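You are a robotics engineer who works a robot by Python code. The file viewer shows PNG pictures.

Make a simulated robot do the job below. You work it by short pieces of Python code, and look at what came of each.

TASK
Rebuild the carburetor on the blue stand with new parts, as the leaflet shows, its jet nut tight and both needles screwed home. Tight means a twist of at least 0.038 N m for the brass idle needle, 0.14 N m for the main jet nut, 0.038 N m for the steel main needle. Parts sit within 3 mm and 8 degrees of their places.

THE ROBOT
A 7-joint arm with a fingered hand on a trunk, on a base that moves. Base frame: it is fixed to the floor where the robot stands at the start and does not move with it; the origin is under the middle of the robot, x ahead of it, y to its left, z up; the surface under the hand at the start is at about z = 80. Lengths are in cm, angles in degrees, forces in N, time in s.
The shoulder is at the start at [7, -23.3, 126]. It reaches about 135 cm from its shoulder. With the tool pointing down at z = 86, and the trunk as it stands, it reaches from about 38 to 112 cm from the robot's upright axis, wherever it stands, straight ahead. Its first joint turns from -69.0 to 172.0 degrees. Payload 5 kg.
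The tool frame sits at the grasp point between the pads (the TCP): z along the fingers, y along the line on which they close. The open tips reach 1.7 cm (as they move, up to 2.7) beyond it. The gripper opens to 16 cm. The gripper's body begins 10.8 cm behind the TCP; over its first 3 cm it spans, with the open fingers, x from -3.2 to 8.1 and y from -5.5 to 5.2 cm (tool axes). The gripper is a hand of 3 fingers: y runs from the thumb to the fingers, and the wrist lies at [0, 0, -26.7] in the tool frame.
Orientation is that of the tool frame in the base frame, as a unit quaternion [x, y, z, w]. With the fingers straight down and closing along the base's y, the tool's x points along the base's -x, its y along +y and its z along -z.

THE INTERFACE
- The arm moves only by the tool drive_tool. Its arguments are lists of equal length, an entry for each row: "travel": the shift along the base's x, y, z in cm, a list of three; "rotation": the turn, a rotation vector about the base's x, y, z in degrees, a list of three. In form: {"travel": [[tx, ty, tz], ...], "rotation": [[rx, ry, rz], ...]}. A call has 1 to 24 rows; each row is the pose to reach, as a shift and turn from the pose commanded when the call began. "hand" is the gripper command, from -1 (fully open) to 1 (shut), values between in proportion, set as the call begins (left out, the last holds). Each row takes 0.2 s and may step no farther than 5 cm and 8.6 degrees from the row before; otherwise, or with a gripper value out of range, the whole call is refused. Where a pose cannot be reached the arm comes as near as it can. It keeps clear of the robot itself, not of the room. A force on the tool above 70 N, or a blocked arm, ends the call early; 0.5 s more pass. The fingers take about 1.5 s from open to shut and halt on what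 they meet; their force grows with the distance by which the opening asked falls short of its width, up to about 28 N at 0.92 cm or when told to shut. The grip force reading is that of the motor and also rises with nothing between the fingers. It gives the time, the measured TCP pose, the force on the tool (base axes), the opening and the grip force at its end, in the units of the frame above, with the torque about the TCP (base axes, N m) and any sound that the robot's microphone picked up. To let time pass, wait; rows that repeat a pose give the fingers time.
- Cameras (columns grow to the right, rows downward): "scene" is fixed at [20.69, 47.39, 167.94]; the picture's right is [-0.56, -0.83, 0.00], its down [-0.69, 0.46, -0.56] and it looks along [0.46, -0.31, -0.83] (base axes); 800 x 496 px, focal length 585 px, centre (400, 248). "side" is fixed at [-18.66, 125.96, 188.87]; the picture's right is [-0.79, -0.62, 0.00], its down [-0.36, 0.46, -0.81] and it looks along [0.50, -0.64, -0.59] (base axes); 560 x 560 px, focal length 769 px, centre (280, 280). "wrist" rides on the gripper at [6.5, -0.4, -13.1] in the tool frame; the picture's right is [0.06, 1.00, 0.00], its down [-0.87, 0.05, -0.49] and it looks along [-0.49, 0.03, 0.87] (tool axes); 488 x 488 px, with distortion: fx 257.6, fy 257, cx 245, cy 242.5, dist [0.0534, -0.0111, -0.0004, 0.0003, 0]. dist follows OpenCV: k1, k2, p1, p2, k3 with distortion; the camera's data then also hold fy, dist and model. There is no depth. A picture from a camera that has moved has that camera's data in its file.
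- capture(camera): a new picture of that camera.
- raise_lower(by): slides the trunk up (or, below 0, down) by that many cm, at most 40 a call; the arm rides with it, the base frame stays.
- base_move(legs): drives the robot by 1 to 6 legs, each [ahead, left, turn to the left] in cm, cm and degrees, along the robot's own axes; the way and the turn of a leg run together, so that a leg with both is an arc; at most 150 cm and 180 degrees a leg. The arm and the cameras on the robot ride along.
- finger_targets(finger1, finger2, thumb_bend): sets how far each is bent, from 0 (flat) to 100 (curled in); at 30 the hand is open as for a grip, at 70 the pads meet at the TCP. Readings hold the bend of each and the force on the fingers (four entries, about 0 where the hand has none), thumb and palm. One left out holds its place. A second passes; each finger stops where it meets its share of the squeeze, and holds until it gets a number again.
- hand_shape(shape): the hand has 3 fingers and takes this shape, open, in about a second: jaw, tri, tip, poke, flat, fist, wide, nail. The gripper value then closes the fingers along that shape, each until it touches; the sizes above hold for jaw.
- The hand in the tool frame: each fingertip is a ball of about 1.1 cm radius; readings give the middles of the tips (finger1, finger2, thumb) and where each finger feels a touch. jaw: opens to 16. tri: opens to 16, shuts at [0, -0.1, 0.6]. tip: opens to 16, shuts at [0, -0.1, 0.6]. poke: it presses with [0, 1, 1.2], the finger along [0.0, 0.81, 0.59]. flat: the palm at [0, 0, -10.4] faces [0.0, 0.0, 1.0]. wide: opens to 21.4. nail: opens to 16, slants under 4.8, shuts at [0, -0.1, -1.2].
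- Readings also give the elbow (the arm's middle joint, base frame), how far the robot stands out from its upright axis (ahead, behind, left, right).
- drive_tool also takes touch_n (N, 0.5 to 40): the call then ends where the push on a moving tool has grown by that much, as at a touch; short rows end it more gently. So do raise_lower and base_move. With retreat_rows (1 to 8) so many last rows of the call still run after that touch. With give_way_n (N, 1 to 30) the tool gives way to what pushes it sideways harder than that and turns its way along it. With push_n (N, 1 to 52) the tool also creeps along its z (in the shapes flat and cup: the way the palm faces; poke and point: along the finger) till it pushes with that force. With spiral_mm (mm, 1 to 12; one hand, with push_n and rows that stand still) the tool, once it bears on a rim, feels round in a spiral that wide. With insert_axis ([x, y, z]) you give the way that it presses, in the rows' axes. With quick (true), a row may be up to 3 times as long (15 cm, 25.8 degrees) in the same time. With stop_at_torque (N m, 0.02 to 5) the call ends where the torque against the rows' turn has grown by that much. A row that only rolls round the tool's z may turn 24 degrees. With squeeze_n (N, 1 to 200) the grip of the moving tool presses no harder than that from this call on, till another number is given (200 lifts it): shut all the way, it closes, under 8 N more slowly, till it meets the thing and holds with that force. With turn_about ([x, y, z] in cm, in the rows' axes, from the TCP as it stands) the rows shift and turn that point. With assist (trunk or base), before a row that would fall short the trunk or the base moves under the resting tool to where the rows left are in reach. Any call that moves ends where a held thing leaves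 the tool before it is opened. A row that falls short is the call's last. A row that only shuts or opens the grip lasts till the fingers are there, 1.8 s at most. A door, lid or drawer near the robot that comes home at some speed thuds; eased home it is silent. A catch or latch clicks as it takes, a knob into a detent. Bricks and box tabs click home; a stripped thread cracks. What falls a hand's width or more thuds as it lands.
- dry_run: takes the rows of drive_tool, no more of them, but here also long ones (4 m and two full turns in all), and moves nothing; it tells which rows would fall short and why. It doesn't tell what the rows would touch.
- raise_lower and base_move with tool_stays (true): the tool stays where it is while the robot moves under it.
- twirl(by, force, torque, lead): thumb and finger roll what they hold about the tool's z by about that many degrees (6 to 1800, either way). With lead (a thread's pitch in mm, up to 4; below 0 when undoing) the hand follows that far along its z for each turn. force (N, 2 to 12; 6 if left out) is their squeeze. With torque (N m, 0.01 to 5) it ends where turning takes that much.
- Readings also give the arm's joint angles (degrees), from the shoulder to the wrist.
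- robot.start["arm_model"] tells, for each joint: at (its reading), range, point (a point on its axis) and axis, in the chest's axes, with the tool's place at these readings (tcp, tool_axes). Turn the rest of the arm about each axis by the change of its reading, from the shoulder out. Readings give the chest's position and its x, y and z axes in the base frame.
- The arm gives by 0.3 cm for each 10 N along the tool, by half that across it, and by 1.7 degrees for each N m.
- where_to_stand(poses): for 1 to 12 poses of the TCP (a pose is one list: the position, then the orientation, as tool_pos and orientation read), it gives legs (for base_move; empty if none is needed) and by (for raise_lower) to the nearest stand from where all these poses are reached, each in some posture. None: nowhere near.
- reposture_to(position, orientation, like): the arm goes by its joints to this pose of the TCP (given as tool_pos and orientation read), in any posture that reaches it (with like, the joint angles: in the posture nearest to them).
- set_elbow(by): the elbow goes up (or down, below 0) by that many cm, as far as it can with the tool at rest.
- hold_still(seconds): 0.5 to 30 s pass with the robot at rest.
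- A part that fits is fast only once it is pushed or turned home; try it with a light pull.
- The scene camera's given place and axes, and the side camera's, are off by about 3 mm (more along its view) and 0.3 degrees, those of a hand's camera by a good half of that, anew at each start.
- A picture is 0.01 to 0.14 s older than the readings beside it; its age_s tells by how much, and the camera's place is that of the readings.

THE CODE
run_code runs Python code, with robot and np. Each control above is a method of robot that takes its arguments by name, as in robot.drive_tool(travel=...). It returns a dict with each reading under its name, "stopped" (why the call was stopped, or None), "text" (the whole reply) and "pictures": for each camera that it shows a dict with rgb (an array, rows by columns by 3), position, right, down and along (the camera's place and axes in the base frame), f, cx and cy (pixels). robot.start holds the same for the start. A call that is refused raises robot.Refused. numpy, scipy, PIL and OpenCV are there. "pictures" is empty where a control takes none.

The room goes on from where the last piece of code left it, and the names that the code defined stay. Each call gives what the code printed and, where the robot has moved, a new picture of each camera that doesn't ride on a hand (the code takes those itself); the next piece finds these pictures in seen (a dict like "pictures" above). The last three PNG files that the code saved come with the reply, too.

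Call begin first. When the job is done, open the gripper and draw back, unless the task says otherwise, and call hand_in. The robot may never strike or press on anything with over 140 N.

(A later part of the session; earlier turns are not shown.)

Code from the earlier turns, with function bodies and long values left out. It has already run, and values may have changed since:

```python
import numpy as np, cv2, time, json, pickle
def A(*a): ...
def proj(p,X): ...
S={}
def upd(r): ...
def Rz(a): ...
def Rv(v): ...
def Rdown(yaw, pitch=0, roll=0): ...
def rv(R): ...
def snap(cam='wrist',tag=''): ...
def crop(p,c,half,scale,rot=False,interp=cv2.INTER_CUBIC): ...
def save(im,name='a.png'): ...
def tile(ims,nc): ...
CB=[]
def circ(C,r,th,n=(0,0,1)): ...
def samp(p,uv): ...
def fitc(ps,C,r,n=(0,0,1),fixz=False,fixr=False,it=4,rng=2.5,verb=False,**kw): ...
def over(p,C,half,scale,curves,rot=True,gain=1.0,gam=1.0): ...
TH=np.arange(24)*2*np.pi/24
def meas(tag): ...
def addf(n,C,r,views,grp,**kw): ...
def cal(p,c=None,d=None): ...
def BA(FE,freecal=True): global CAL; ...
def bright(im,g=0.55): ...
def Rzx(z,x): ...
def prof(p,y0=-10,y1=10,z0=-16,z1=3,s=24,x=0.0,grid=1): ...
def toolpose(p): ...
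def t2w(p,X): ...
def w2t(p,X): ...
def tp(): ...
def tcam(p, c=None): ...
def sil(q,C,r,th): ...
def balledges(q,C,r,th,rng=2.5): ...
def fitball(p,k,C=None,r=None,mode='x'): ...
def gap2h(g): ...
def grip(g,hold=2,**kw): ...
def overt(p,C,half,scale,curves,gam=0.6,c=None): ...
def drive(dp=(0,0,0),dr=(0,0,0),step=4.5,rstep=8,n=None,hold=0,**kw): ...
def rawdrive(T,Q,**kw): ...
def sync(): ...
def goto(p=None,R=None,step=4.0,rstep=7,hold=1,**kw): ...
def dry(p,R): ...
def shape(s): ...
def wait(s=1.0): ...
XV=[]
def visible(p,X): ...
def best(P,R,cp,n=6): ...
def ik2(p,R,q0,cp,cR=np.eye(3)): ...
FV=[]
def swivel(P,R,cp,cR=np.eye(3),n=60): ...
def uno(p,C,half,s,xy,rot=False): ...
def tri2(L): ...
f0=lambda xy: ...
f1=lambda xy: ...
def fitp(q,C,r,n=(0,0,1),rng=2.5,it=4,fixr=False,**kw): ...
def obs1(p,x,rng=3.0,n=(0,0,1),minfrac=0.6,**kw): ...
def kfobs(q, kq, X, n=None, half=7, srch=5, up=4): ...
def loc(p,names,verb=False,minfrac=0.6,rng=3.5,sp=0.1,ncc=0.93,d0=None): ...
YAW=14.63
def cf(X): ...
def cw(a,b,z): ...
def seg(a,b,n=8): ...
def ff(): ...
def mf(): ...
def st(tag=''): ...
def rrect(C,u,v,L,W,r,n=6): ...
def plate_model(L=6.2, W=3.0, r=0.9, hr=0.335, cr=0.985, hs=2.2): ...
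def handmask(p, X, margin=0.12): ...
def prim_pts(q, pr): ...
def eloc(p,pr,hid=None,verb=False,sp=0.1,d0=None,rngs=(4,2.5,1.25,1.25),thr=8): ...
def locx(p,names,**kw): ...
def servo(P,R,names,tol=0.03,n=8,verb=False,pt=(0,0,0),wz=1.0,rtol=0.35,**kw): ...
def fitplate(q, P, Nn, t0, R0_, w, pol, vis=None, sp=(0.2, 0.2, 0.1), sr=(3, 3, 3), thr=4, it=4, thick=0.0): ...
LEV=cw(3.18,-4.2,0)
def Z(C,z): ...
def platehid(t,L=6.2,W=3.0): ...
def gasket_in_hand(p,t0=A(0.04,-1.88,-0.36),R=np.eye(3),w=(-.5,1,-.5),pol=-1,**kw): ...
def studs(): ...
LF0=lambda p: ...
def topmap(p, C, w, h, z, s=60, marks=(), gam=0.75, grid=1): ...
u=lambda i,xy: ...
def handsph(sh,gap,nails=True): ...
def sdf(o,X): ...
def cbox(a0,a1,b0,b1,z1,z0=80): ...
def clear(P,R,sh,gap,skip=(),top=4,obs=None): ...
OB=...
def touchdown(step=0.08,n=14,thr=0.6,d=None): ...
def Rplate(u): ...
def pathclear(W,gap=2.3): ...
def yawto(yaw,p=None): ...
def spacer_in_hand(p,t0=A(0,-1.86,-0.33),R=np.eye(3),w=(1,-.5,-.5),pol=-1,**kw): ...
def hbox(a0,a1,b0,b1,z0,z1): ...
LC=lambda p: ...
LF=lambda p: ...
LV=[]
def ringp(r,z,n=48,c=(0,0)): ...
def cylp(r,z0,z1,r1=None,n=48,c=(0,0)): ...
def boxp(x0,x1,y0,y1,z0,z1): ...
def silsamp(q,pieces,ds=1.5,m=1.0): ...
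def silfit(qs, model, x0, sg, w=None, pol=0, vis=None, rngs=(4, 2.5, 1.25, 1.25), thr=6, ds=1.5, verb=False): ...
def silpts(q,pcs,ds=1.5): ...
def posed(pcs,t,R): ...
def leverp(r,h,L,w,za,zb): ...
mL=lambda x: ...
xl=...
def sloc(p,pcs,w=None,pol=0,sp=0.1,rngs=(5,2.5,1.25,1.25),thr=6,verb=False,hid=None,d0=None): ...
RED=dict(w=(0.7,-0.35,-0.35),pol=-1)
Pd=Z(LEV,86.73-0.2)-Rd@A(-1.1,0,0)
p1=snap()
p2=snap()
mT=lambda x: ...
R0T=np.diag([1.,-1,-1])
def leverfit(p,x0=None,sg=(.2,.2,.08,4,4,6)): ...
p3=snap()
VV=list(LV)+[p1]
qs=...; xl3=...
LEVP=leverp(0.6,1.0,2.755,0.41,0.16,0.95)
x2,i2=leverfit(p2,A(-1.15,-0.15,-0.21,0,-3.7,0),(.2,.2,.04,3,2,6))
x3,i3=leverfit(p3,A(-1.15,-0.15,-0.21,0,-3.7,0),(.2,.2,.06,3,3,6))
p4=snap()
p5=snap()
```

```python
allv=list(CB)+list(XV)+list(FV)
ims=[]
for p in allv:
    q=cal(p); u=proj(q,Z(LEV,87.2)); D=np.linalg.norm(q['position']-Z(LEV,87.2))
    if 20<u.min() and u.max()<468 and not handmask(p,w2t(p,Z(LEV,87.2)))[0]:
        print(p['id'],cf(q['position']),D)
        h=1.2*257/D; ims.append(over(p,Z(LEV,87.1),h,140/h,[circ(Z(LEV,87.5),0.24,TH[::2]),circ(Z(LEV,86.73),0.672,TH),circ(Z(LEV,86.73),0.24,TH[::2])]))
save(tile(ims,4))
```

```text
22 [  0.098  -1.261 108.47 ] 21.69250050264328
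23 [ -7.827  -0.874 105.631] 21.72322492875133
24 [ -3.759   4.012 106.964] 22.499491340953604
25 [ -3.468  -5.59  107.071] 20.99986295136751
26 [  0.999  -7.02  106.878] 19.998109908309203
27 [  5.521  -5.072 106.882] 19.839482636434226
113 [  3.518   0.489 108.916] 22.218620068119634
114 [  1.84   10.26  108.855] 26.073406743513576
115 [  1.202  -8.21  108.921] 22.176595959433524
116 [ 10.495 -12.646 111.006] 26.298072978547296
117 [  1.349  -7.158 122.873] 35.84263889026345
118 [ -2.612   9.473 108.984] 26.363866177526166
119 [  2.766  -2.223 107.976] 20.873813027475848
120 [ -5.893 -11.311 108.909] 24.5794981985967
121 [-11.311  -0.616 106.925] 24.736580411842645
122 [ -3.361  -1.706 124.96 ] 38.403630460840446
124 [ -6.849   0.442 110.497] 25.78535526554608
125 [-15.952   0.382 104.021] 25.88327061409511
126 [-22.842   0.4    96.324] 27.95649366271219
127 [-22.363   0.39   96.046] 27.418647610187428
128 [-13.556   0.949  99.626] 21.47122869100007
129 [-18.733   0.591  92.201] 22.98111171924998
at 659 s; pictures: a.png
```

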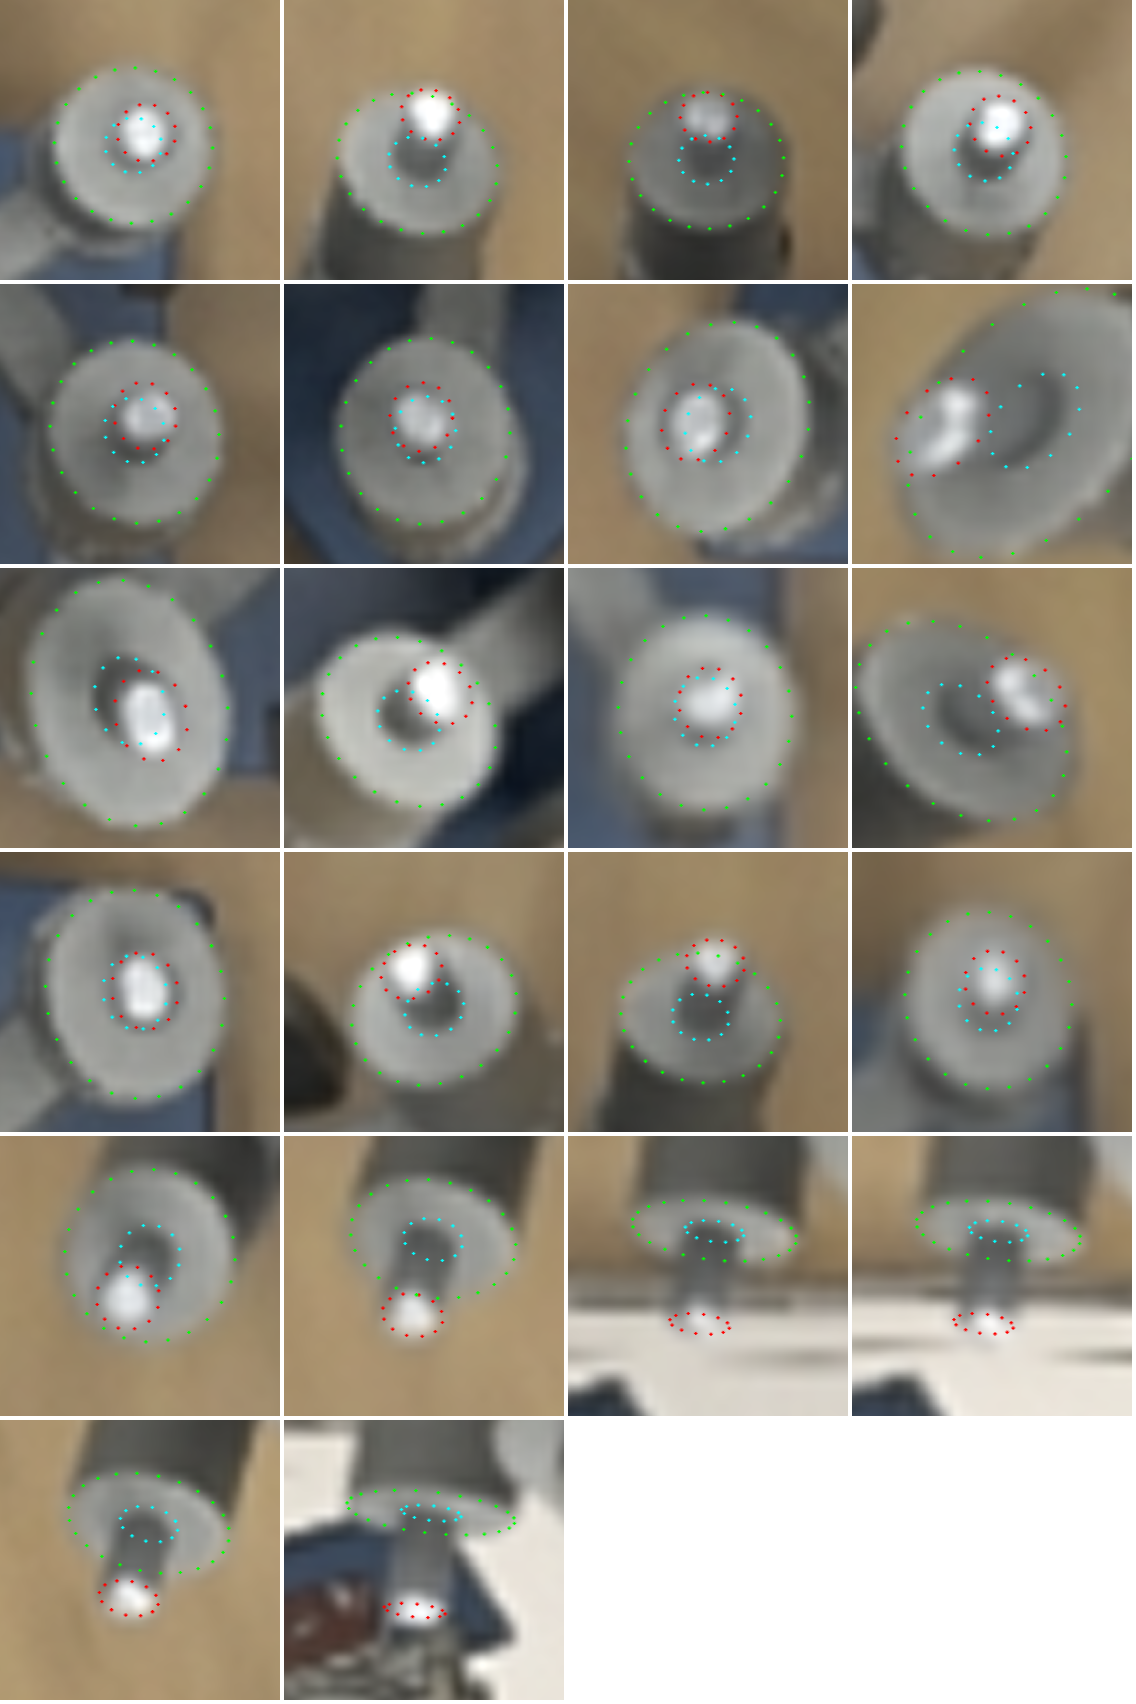

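```python
src='''
def down(n,step=0.08,thr=1.5,d=(0,0,-1),hold=3,verb=True,f0=None):
    # small steps, reading the mean force after each
    d=A(d)
    if f0 is None: wait(1.0); f0=A(mf())
    for i in range(n):
        r=drive(d*step,hold=hold); F=A(mf())-f0
        if verb: print(i,'cz %.2f'%S['cp'][2],'z',r['tool_pos'][2],'dF',F.round(1),'ff',[ff()[k] for k in(0,1,4)],'gap',r['finger_gap'],r.get('sound') or '',r['stopped'] or '')
        if -F@d>thr or r['stopped']: return i
    return None
'''
open('lib15.py','w').write(src); exec(src)
xh=A(-1.15,-0.25,-0.25,0.6,-3.6,2.0)
Rl=Rz(YAW-90)@(Rv(xh[3:6])@R0T).T
goto(Z(LEV,88.6)-Rl@xh[:3],Rl)
p=servo(Z(LEV,87.8),Rl,LC,pt=xh[:3],tol=0.035,wz=0.5,verb=True)
x6,i6=leverfit(p,xh,(.2,.2,.05,3,2,6)); print(p['sd'],t2w(p,x6[:3])-LEV); st()
save(over(p,Z(LEV,87.5),110,4,[p['eX'],circ(Z(LEV,87.5),0.24,TH),circ(Z(LEV,86.73),0.672,TH),t2w(p,i6['X'][0])],gam=0.8))
```

```text
servo [-0.079 -0.023 -0.834] [-0.294  0.273 -0.051] 17
 servo [ 0.009 -0.083  0.139] [ 0.035 -0.004 -0.035] 17
 servo [ 0.003 -0.018 -0.015] [ 0.05  -0.045 -0.061] 16
servo end [ 0.003 -0.018 -0.015] [ 0.05  -0.045 -0.061] it 2 n 16
silfit [-1.065 -0.249 -0.279 -0.622 -2.109  1.967] 
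  sd [0.034 0.013 0.033 0.551 1.268 0.322] n 46 inl 40 med 0.11
[0.015 0.014 0.02 ] [ 0.02  -0.062 87.849]
 z 87.68 gap 0.21 gf 4.8 ff [1.0, 2.4, 0.1, 0.0, 3.6, 0.0] F [-0.2, -0.7, -0.7] T [-0.01, -0.01, 0.0] tips [[1.44, 1.01, -1.18], [-1.51, 1.09, -1.14], [0.04, -1.48, -1.27]]  {'touch': [[1.57, -0.07, -1.15], [-1.29, 0.42, -0.95], [-0.36, -0.61, -1.14]]}
at 661 s; pictures: scene, side, a.png
```

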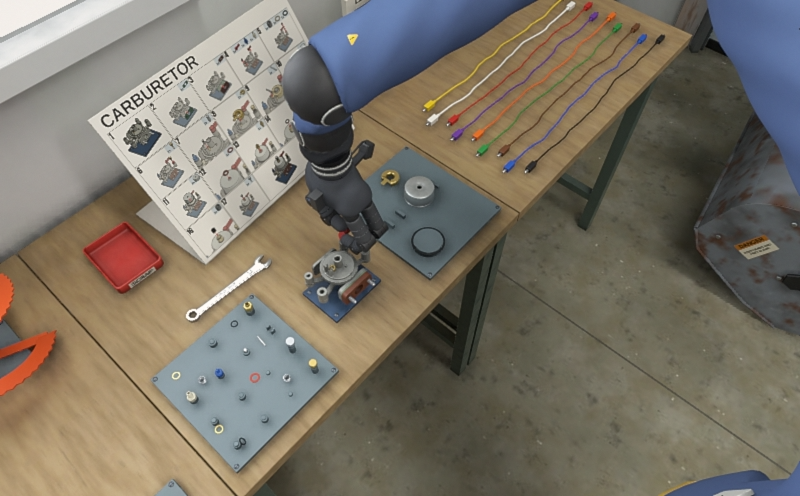

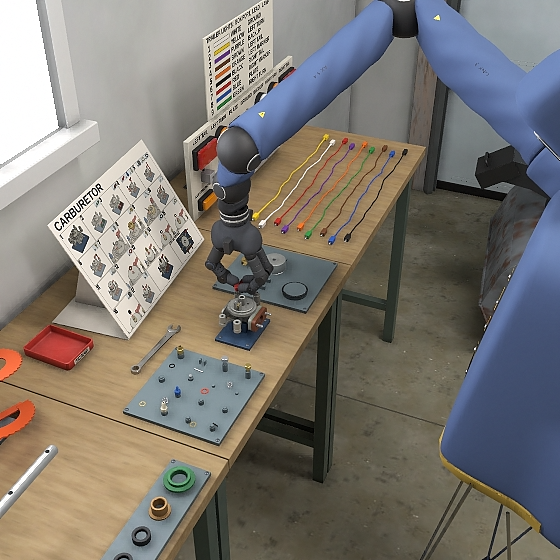

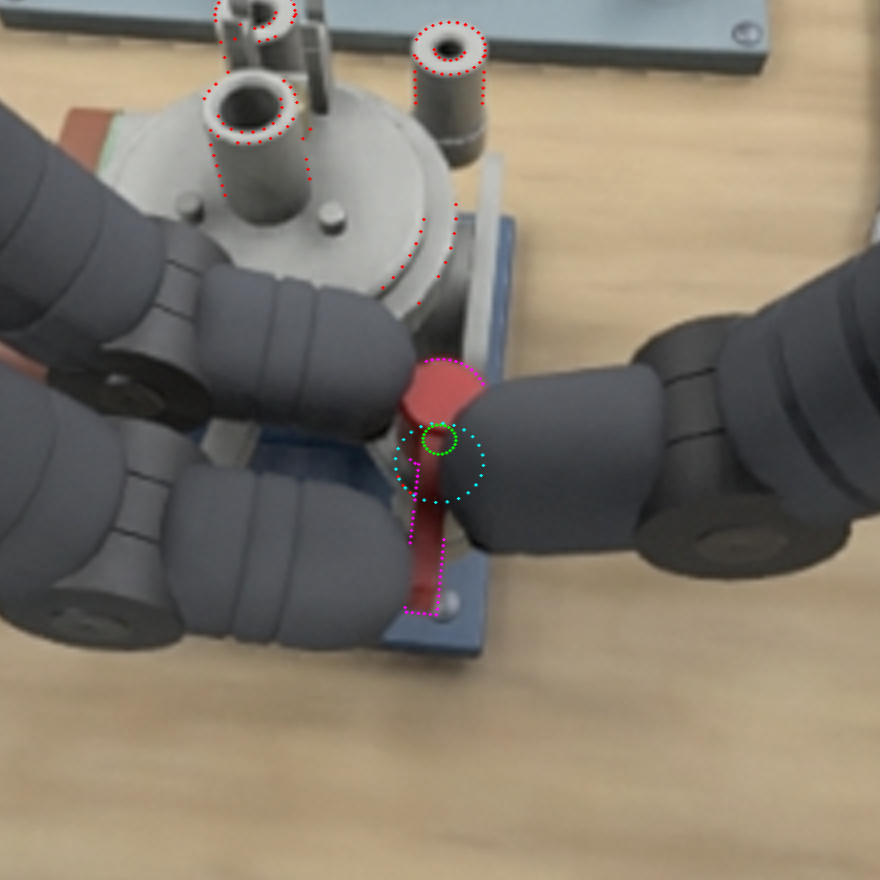

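```python
drive((-0.012,0.04,0),hold=1)
k=down(9,0.1,1.6)
p=snap(); LC(p); x7,i7=leverfit(p,xh,(.2,.2,.1,3,3,6)); print(p['sd'],t2w(p,x7[:3])-LEV,t2w(p,xh[:3])-LEV); st()
save(over(p,Z(LEV,87.5),70,6,[circ(Z(LEV,86.73),0.672,TH),t2w(p,i7['X'][0])],gam=0.7))
```

```text
0 cz 87.64 z 87.68 dF [-0.5 -0.2 -0.2] ff [1.2, 2.9, 4.3] gap 0.22  
1 cz 87.54 z 87.53 dF [-0.5  0.2 -0.5] ff [1.2, 2.9, 4.3] gap 0.22  
2 cz 87.44 z 87.37 dF [-0.2  0.   0.1] ff [1.1, 2.9, 4.2] gap 0.22  
3 cz 87.34 z 87.33 dF [-0.6  0.3 -0.1] ff [1.2, 2.9, 4.1] gap 0.22  
4 cz 87.24 z 87.34 dF [-0.2  0.2 -0.4] ff [1.0, 2.9, 4.3] gap 0.22  
5 cz 87.14 z 87.22 dF [-0.2 -0.2  0.1] ff [1.1, 3.1, 4.0] gap 0.22  
6 cz 87.04 z 87.12 dF [-0.4 -0.2 -0.3] ff [1.0, 3.0, 4.4] gap 0.22  
7 cz 86.94 z 86.98 dF [-0.8 -1.1  0.3] ff [1.1, 3.2, 3.8] gap 0.24  
8 cz 86.84 z 86.84 dF [-0.7  0.1 -0.5] ff [1.2, 2.7, 3.8] gap 0.24  
silfit [-1.103 -0.221 -0.347  0.351 -3.626  2.171] 
  sd [0.029 0.013 0.03  0.612 1.136 0.296] n 39 inl 38 med 0.08
[0.015 0.012 0.018] [ 0.032  0.    87.1  ] [ 0.047  0.048 87.   ]
 z 86.84 gap 0.24 gf 5.2 ff [1.2, 2.7, 0.1, 0.0, 3.8, 0.0] F [-0.45, 0.08, -0.38] T [-0.02, 0.03, 0.02] tips [[1.44, 1.01, -1.18], [-1.47, 1.2, -1.22], [-0.01, -1.46, -1.45]]  {'touch': [[1.47, 0.11, -1.13], [-1.39, 0.33, -1.2], [-0.31, -0.49, -1.1]]}
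at 671 s; pictures: scene, side, a.png
```

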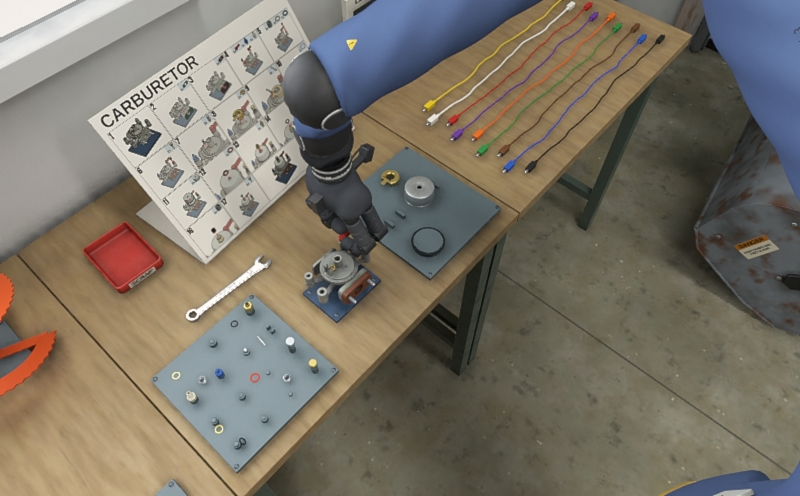

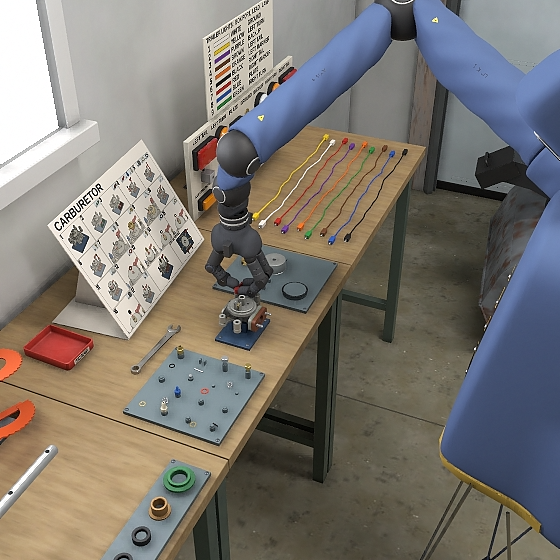

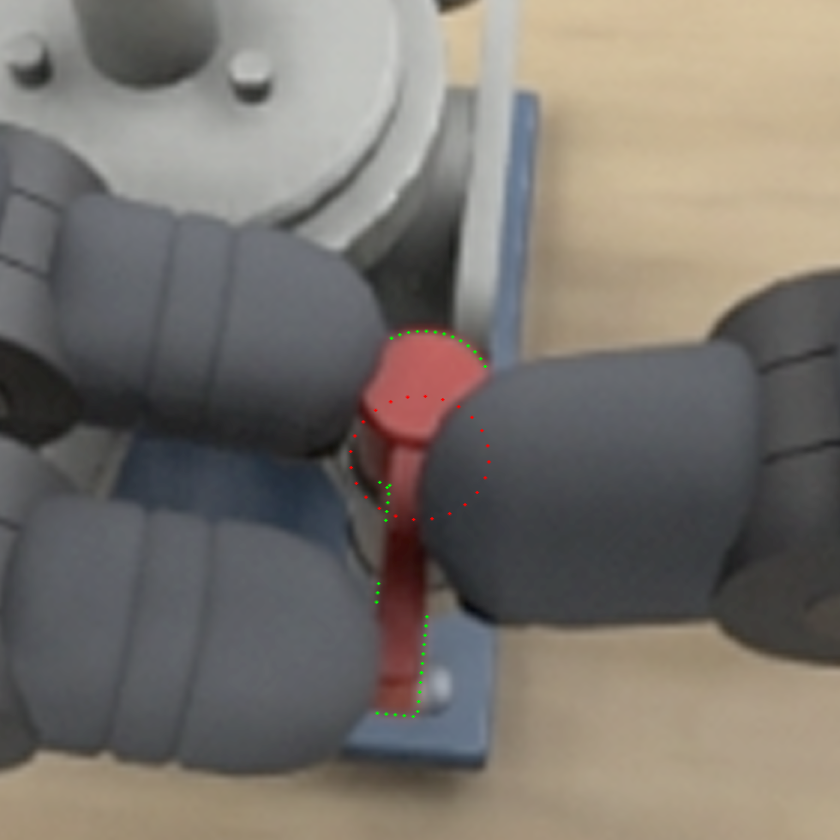

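```python
k=down(7,0.08,2.0)
p=snap(); LC(p); x7,i7=leverfit(p,xh,(.2,.2,.15,3,3,6)); print(p['sd'],t2w(p,x7[:3])-LEV,t2w(p,xh[:3])-LEV); st()
Rw=toolpose(p)[1]@Rv(x7[3:6])@R0T; print('lever rot err',rv(Rw@Rz(YAW-90).T))
save(over(p,Z(LEV,87.5),70,6,[circ(Z(LEV,86.73),0.672,TH),t2w(p,i7['X'][0])],gam=0.7))
```

```text
0 cz 86.76 z 86.78 dF [-0.2 -0.1 -0.4] ff [1.2, 2.9, 3.7] gap 0.24  
1 cz 86.68 z 86.78 dF [-0.1  0.4 -0.5] ff [1.3, 2.8, 3.8] gap 0.24  
2 cz 86.60 z 86.69 dF [ 0.5 -0.2  1. ] ff [1.3, 2.8, 4.8] gap 0.29  
3 cz 86.52 z 86.65 dF [-1.1 -1.2  2.9] ff [1.2, 4.5, 4.3] gap 0.36  
silfit [-1.08  -0.242 -0.444  2.238 -3.248  1.623] 
  sd [0.028 0.012 0.029 0.622 1.066 0.277] n 43 inl 40 med 0.06
[0.014 0.011 0.017] [ 0.026  0.01  86.93 ] [ 0.015  0.067 86.732]
 z 86.65 gap 0.36 gf 5.3 ff [1.2, 4.5, 0.0, 0.1, 4.3, 0.0] F [-1.32, -1.31, 3.0] T [0.05, 0.03, -0.01] tips [[1.44, 1.01, -1.18], [-1.47, 1.2, -1.22], [-0.01, -1.46, -1.45]]  {'touch': [[1.5, 0.07, -1.16], [-1.29, 0.44, -0.77], [-0.32, -0.45, -1.1]]}
lever rot err [ 0.061 -1.637  0.52 ]
at 676 s; pictures: scene, side, a.png
```

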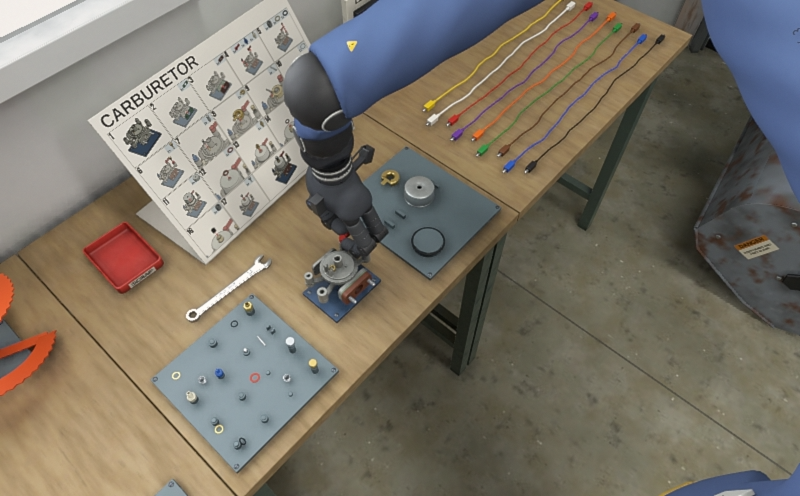

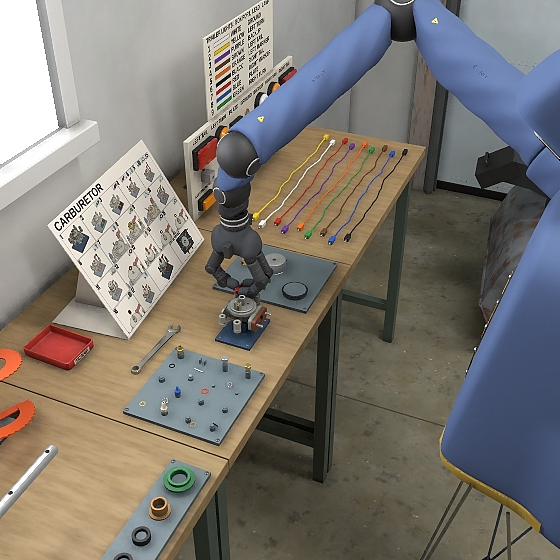

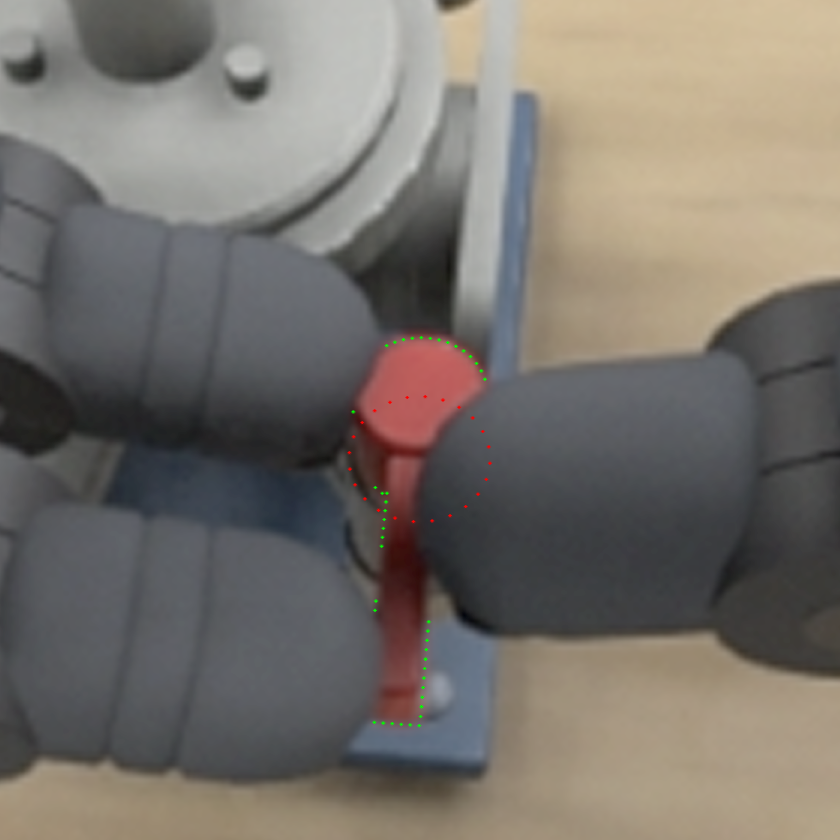

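```python
drive((0,0,0.08),hold=1); grip(1.8,hold=4); st('open')
drive((0,0,3.0),step=0.6,hold=1); grip(4.6)
p=snap(); LC(p)
mW=lambda x: posed(LEVP,x[:3],Rv(x[3:6])@Rz(YAW-90))
def leverW(ps,x0=None):
    x0=np.r_[Z(LEV,86.85),0,0,0] if x0 is None else x0
    x,inf=silfit([cal(p) for p in ps],mW,x0,(.03,.03,.2,2,2,5),vis=lambda k,X:~handmask(ps[k],w2t(ps[k],X)),verb=True,**RED); print('off',x[:3]-Z(LEV,86.73),'rot',x[3:]); return x,inf
xw,iw=leverW([p])
save(over(p,Z(LEV,87.5),70,6,[circ(Z(LEV,86.73),0.672,TH),iw['X'][0]],gam=0.7))
```

```text
open z 86.62 gap 1.64 gf 0.1 ff [0.0, 0.1, 0.1, 0.0, 0.0, 0.0] F [0.04, 0.1, 0.53] T [0.04, 0.02, 0.01] tips [[1.51, 1.92, -1.17], [-1.47, 1.89, -1.17], [0.02, -2.06, -1.29]]  
silfit [72.861 24.24  86.786 -0.444 -1.224  0.507] 
  sd [0.007 0.018 0.042 0.994 0.413 0.132] n 86 inl 85 med 0.10
off [0.015 0.018 0.056] rot [-0.444 -1.224  0.507]
at 681 s; pictures: scene, side, a.png
```

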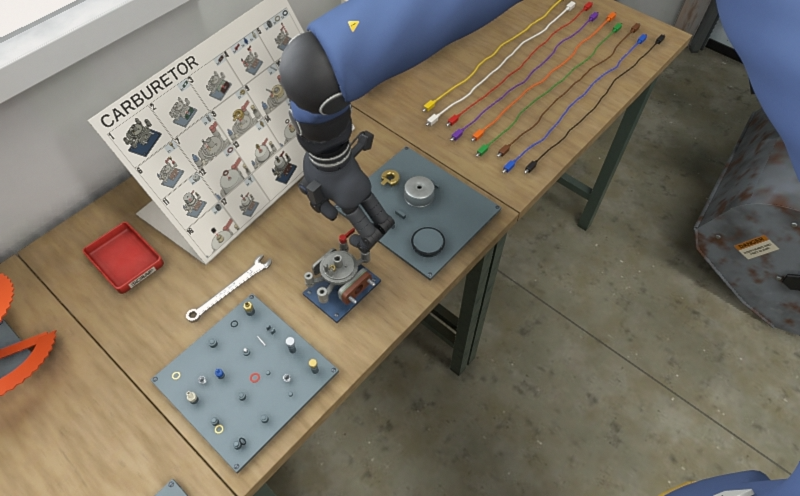

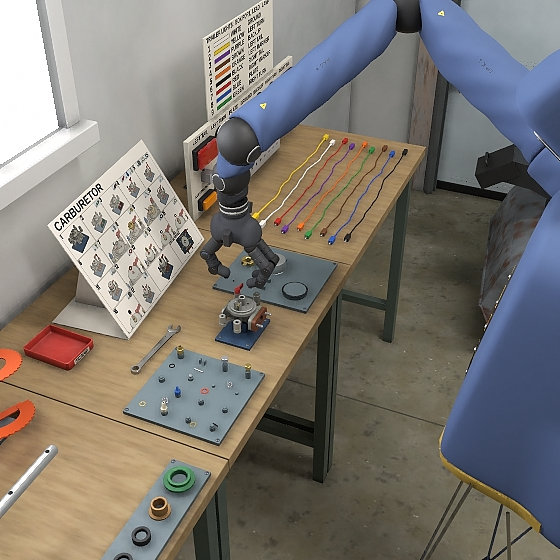

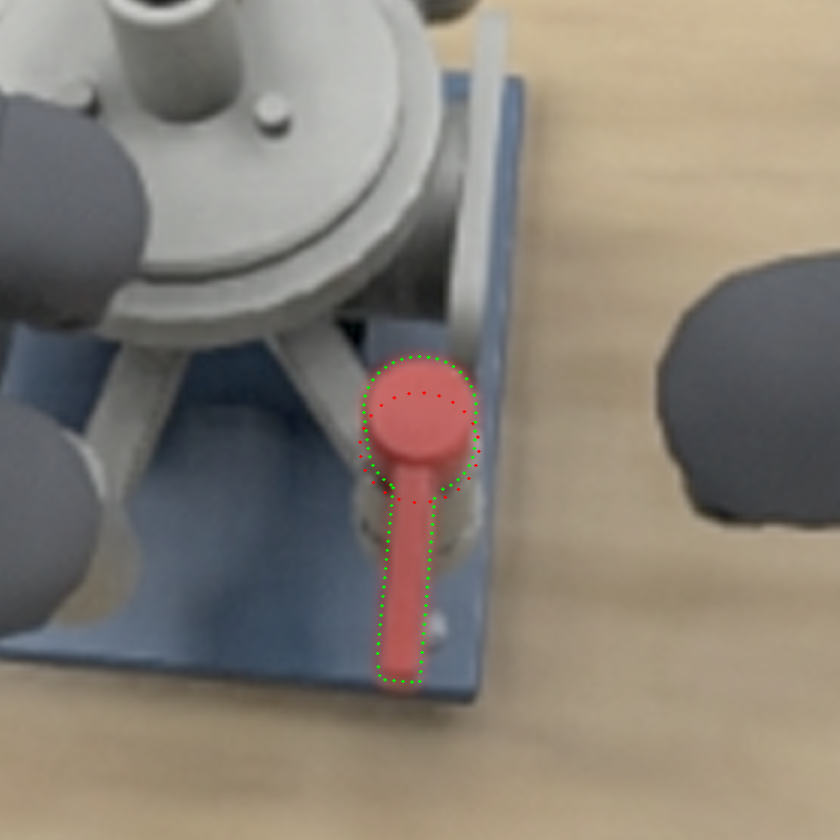

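```python
OB['leverC']=cbox(3.18-0.21,3.18+0.21,-4.2-2.76,-4.2,87.7,86.85); OB['hubC']=('cyl',LEV,0.6,87.75); OB.pop('lever')
grip(4.0,squeeze_n=30); tb=A(S['r']['fingertips'][2]); print(tb)
Rp=Rdown(YAW+90); tp=A(0,-3.2,-0.15)
for dz in(0,-0.6): print(clear(Z(LEV,87.75+dz)-Rp@tp,Rp,'nail',4.0,skip=('hubC','leverC','nLEV','pLEV')))
goto(Z(LEV,90.2)-Rp@tp,Rp); goto(Z(LEV,88.6)-Rp@tp,Rp,step=1)
p=servo(Z(LEV,88.1),Rp,LC,pt=tp,tol=0.05,wz=0.5)
k=down(14,0.1,9.0); st()
p=snap(); LC(p); print(t2w(p,S['r']['fingertips'][2])-LEV)
save(over(p,Z(LEV,87.5),110,4,[circ(Z(LEV,86.73),0.672,TH)],gam=0.7))
```

```text
[-0.01 -3.23 -1.41]
[(0.65, 'rim', 1), (0.78, 'deck', 1), (1.05, 'nIDL', 0), (1.11, 'pIDL', 0)]
[(0.2, 'rim', 1), (0.66, 'deck', 1), (0.69, 'pIDL', 0), (0.7, 'flange', 1)]
servo end [-0.043  0.014 -0.014] [ 0.152 -0.117  0.105] it 2 n 25
0 cz 87.85 z 87.94 dF [-0.1  0.1 -0.1] ff [0.1, 0.1, 0.0] gap 3.95  
1 cz 87.75 z 87.76 dF [-0.2  0.3 -0. ] ff [0.0, 0.0, 0.0] gap 3.95  
2 cz 87.65 z 87.67 dF [ 0.1 -0.   1.9] ff [0.0, 0.1, 0.9] gap 3.96  
3 cz 87.55 z 87.66 dF [0.4 0.9 2.9] ff [0.0, 0.1, 3.4] gap 3.93  
4 cz 87.45 z 87.64 dF [ 1.1 -0.4  5.2] ff [0.0, 0.1, 5.4] gap 3.97  
5 cz 87.35 z 87.64 dF [0.2 0.3 7.5] ff [0.0, 0.0, 7.7] gap 4.01  
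6 cz 87.25 z 87.64 dF [ 0.7 -1.2 10.5] ff [0.0, 0.1, 10.8] gap 4.02  
 z 87.64 gap 4.02 gf 0.0 ff [0.0, 0.1, 0.0, 0.0, 10.8, 0.1] F [0.71, -1.24, 10.47] T [0.11, -0.33, -0.03] tips [[1.55, 2.99, -1.22], [-1.36, 3.1, -1.16], [0.06, -3.25, -1.32]]  {'touch': [None, None, [-0.03, -3.11, -0.1]]}
[ 0.105 -0.029 89.018]
at 692 s; pictures: scene, side, a.png
```

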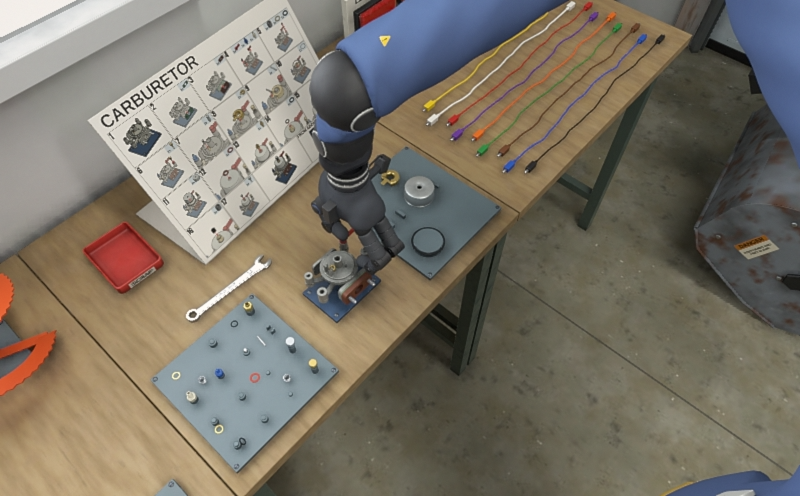

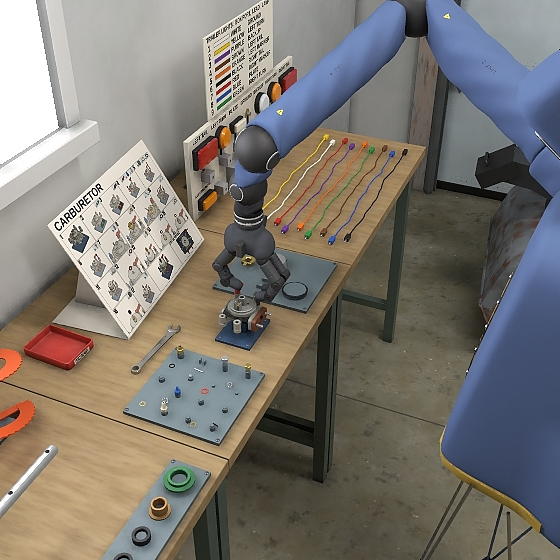

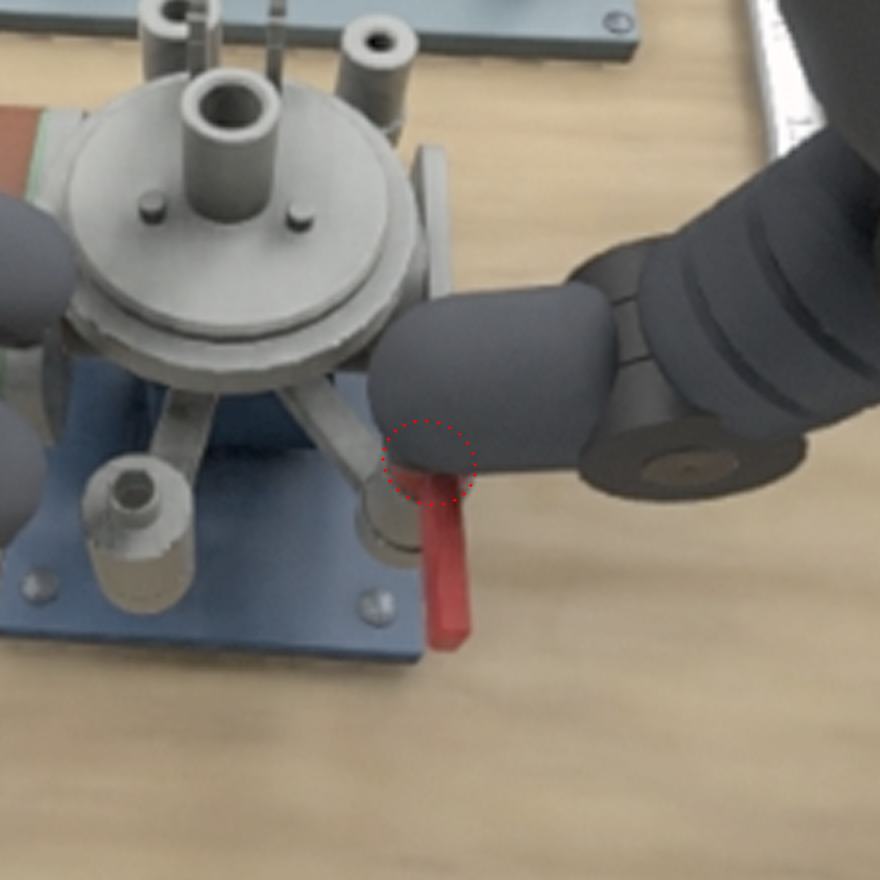

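```python
k=down(4,0.1,17,f0=np.zeros(3)); st()
p=snap(); LC(p); print(t2w(p,A(0,-3.2,-0.12))-LEV)
drive((0,0,1.0),step=0.3); drive((0,0,5),step=2)
shape('jaw'); grip(12)
ps=[]
for P,R in[(cw(1,-9,94),Rdown(YAW+90,12)),(cw(-2,-4,93),Rdown(YAW,22))]:
    goto(P,R); p=snap(); LC(p); ps.append(p); print(cf(cal(p)['position']),p['d'])
xw,iw=leverW(ps)
save(tile([over(p,Z(LEV,87.2),50,6,[circ(Z(LEV,86.73),0.672,TH),X],gam=0.7) for p,X in zip(ps,iw['X'])],2))
```

```text
0 cz 87.15 z 87.62 dF [-1.  -0.7 12.1] ff [0.0, 0.0, 12.8] gap 4.0  
1 cz 87.63 z 87.63 dF [-1.4 -0.4 14. ] ff [0.0, 0.0, 15.3] gap 4.01  
2 cz 87.53 z 87.63 dF [-2.4 -1.  15.2] ff [0.0, 0.1, 15.3] gap 4.01  
3 cz 87.43 z 87.59 dF [-3.1 -1.1 16.9] ff [0.1, 0.1, 17.3] gap 4.05  
 z 87.59 gap 4.05 gf 0.2 ff [0.1, 0.1, 0.1, 0.1, 17.3, 0.1] F [-3.13, -1.11, 16.91] T [0.12, -0.55, 0.0] tips [[1.55, 2.99, -1.22], [-1.36, 3.1, -1.16], [-0.04, -3.19, -1.46]]  {'touch': [None, None, [0.03, -3.09, -0.18]]}
[ 0.081  0.042 87.778]
SHORT by [0.079 0.026 0.49 ] [ 0.151 -0.847 -0.499] [119.7, 26.9, -123.6, 106.2, -53.4, 26.1, -25.2]
[  1.629 -17.748 104.807] [-0.012 -0.114 -0.013  0.028 -0.013  0.045]
SHORT by [0.134 0.027 0.56 ] [-1.073 -0.039 -0.331] [116.5, 25.3, -115.4, 124.4, -61.4, -9.7, 81.2]
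[-12.876  -4.673 101.95 ] [ 0.072 -0.026  0.015  0.036  0.007  0.   ]
silfit [72.842 24.229 86.834  1.312 -0.854  0.963] 
  sd [0.008 0.005 0.009 0.324 0.548 0.211] n 134 inl 118 med 0.13
off [-0.004  0.008  0.104] rot [ 1.312 -0.854  0.963]
at 705 s; pictures: scene, side, a.png
```

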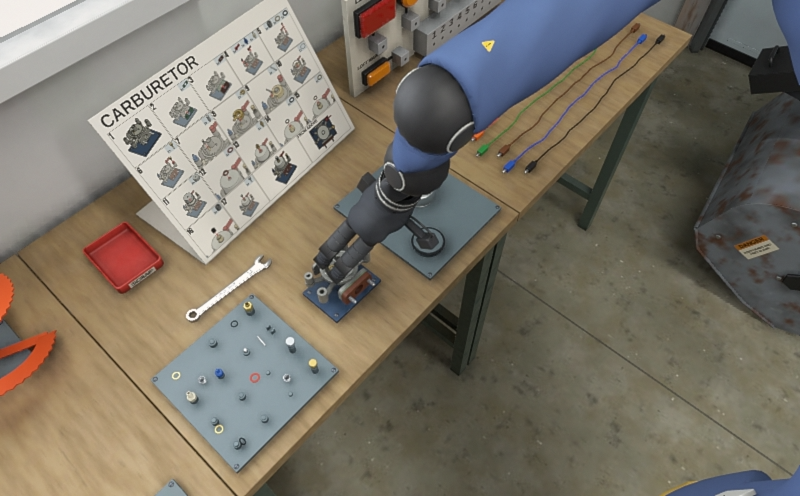

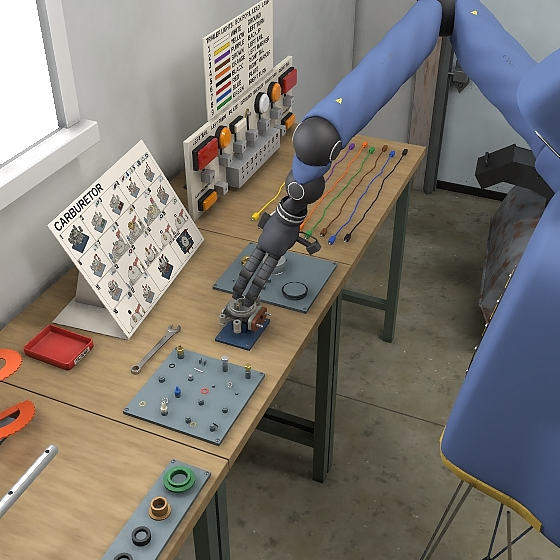

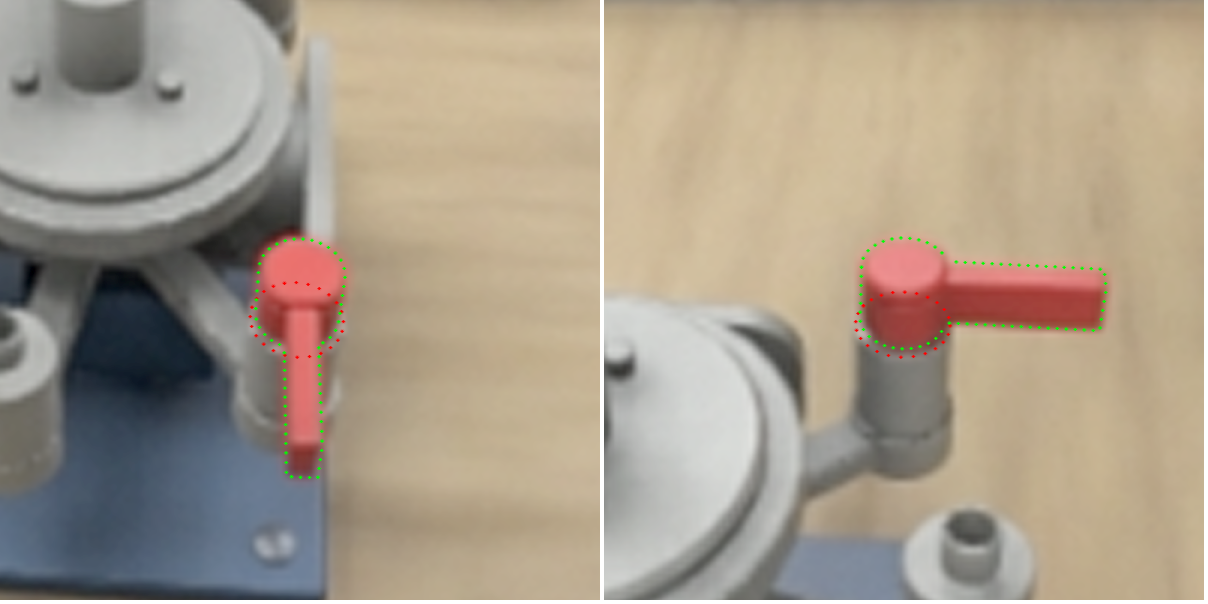

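```python
src='''
def rawdrive(T,Q,**kw):
    r=upd(robot.drive_tool(travel=[list(map(float,t)) for t in T],rotation=[list(map(float,q)) for q in Q],**kw))
    dR=Rv(Q[-1]); cp=S['cp']+A(T[-1])
    if 'turn_about' in kw: a=A(kw['turn_about']); cp=cp+a-dR@a
    S['cp']=cp; S['cR']=dR@S['cR']; F=np.linalg.norm(r['wrist_force']); Tq=np.linalg.norm(r['torque'])
    if r['stopped'] or any(k in kw for k in('push_n','give_way_n')) or np.linalg.norm(S['cp']-S['p'])>0.6+0.05*F or np.linalg.norm(rv(S['cR']@S['R'].T))>1.5+2*Tq: sync()
    return r
def resync(n=4):
    # take the commanded pose as the mean of a few readings after tiny moves
    E=[];Q=[]
    for i in range(n):
        drive((0,0,0.05*(-1)**i),hold=1); E.append(S['p']-S['cp']); Q.append(rv(S['R']@S['cR'].T))
    S['cp']=S['cp']+np.mean(E,0); S['cR']=Rv(np.mean(Q,0))@S['cR']
TR1=['t1s0','t1s1','t1s2','t1s3','red_i','red_o','w1_o','w2_o','o1_i','o1_o']
'''
open('lib16.py','w').write(src); exec(src)
resync()
goto(cw(-2,10,95),Rdown(YAW))
NV=[]
for P,R in[(cw(0,26,89),Rdown(YAW,0)),(cw(3,26,90),Rdown(YAW,22)),(cw(2,27,90),Rdown(YAW+90,20)),(cw(2,24,89.5),Rdown(YAW+180,10)),]:
    goto(Z(S['cp'],93)); 
    x=-R[:,0]; yawto(np.degrees(np.arctan2(x[1],x[0]))%360,Z(P,93)); goto(P,R); p=snap(); loc(p,TR1,verb=True); NV.append(p); print(cf(cal(p)['position']))
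save(tile([crop(p,(244,244),244,1.3) for p in NV],2))
```

```text
loc [ 0.04  -0.135  0.035 -0.045 -0.049 -0.008] sd [0.017 0.018 0.01 ] t1s0:0.09 t1s2:0.03 red_i:0.04 red_o:0.07 w1_o:0.12 w2_o:0.03 o1_i:0.11 o1_o:0.02
[ -6.38   25.618 101.812]
loc [ 0.127 -0.031 -0.018 -0.001 -0.011  0.066] sd [0.014 0.017 0.015] t1s0:0.21 red_i:0.05 red_o:0.05 w1_o:0.10 w2_o:0.11 o1_i:0.05 o1_o:0.05
[-7.892 25.686 99.496]
loc [ 0.054 -0.023  0.017 -0.007  0.    -0.041] sd [0.019 0.018 0.018] t1s0:0.12 red_i:0.02 red_o:0.02 w1_o:0.06 w2_o:0.03
[ 2.264 16.732 99.927]
loc [-0.017 -0.093 -0.035 -0.006 -0.052  0.047] sd [0.015 0.02  0.009] t1s0:0.79 t1s1:0.10 t1s2:0.18 red_i:0.27 red_o:0.21 w1_o:0.11 w2_o:0.45 o1_i:0.19 o1_o:0.04
[ 10.465  24.561 101.112]
at 727 s; pictures: scene, side, a.png
```

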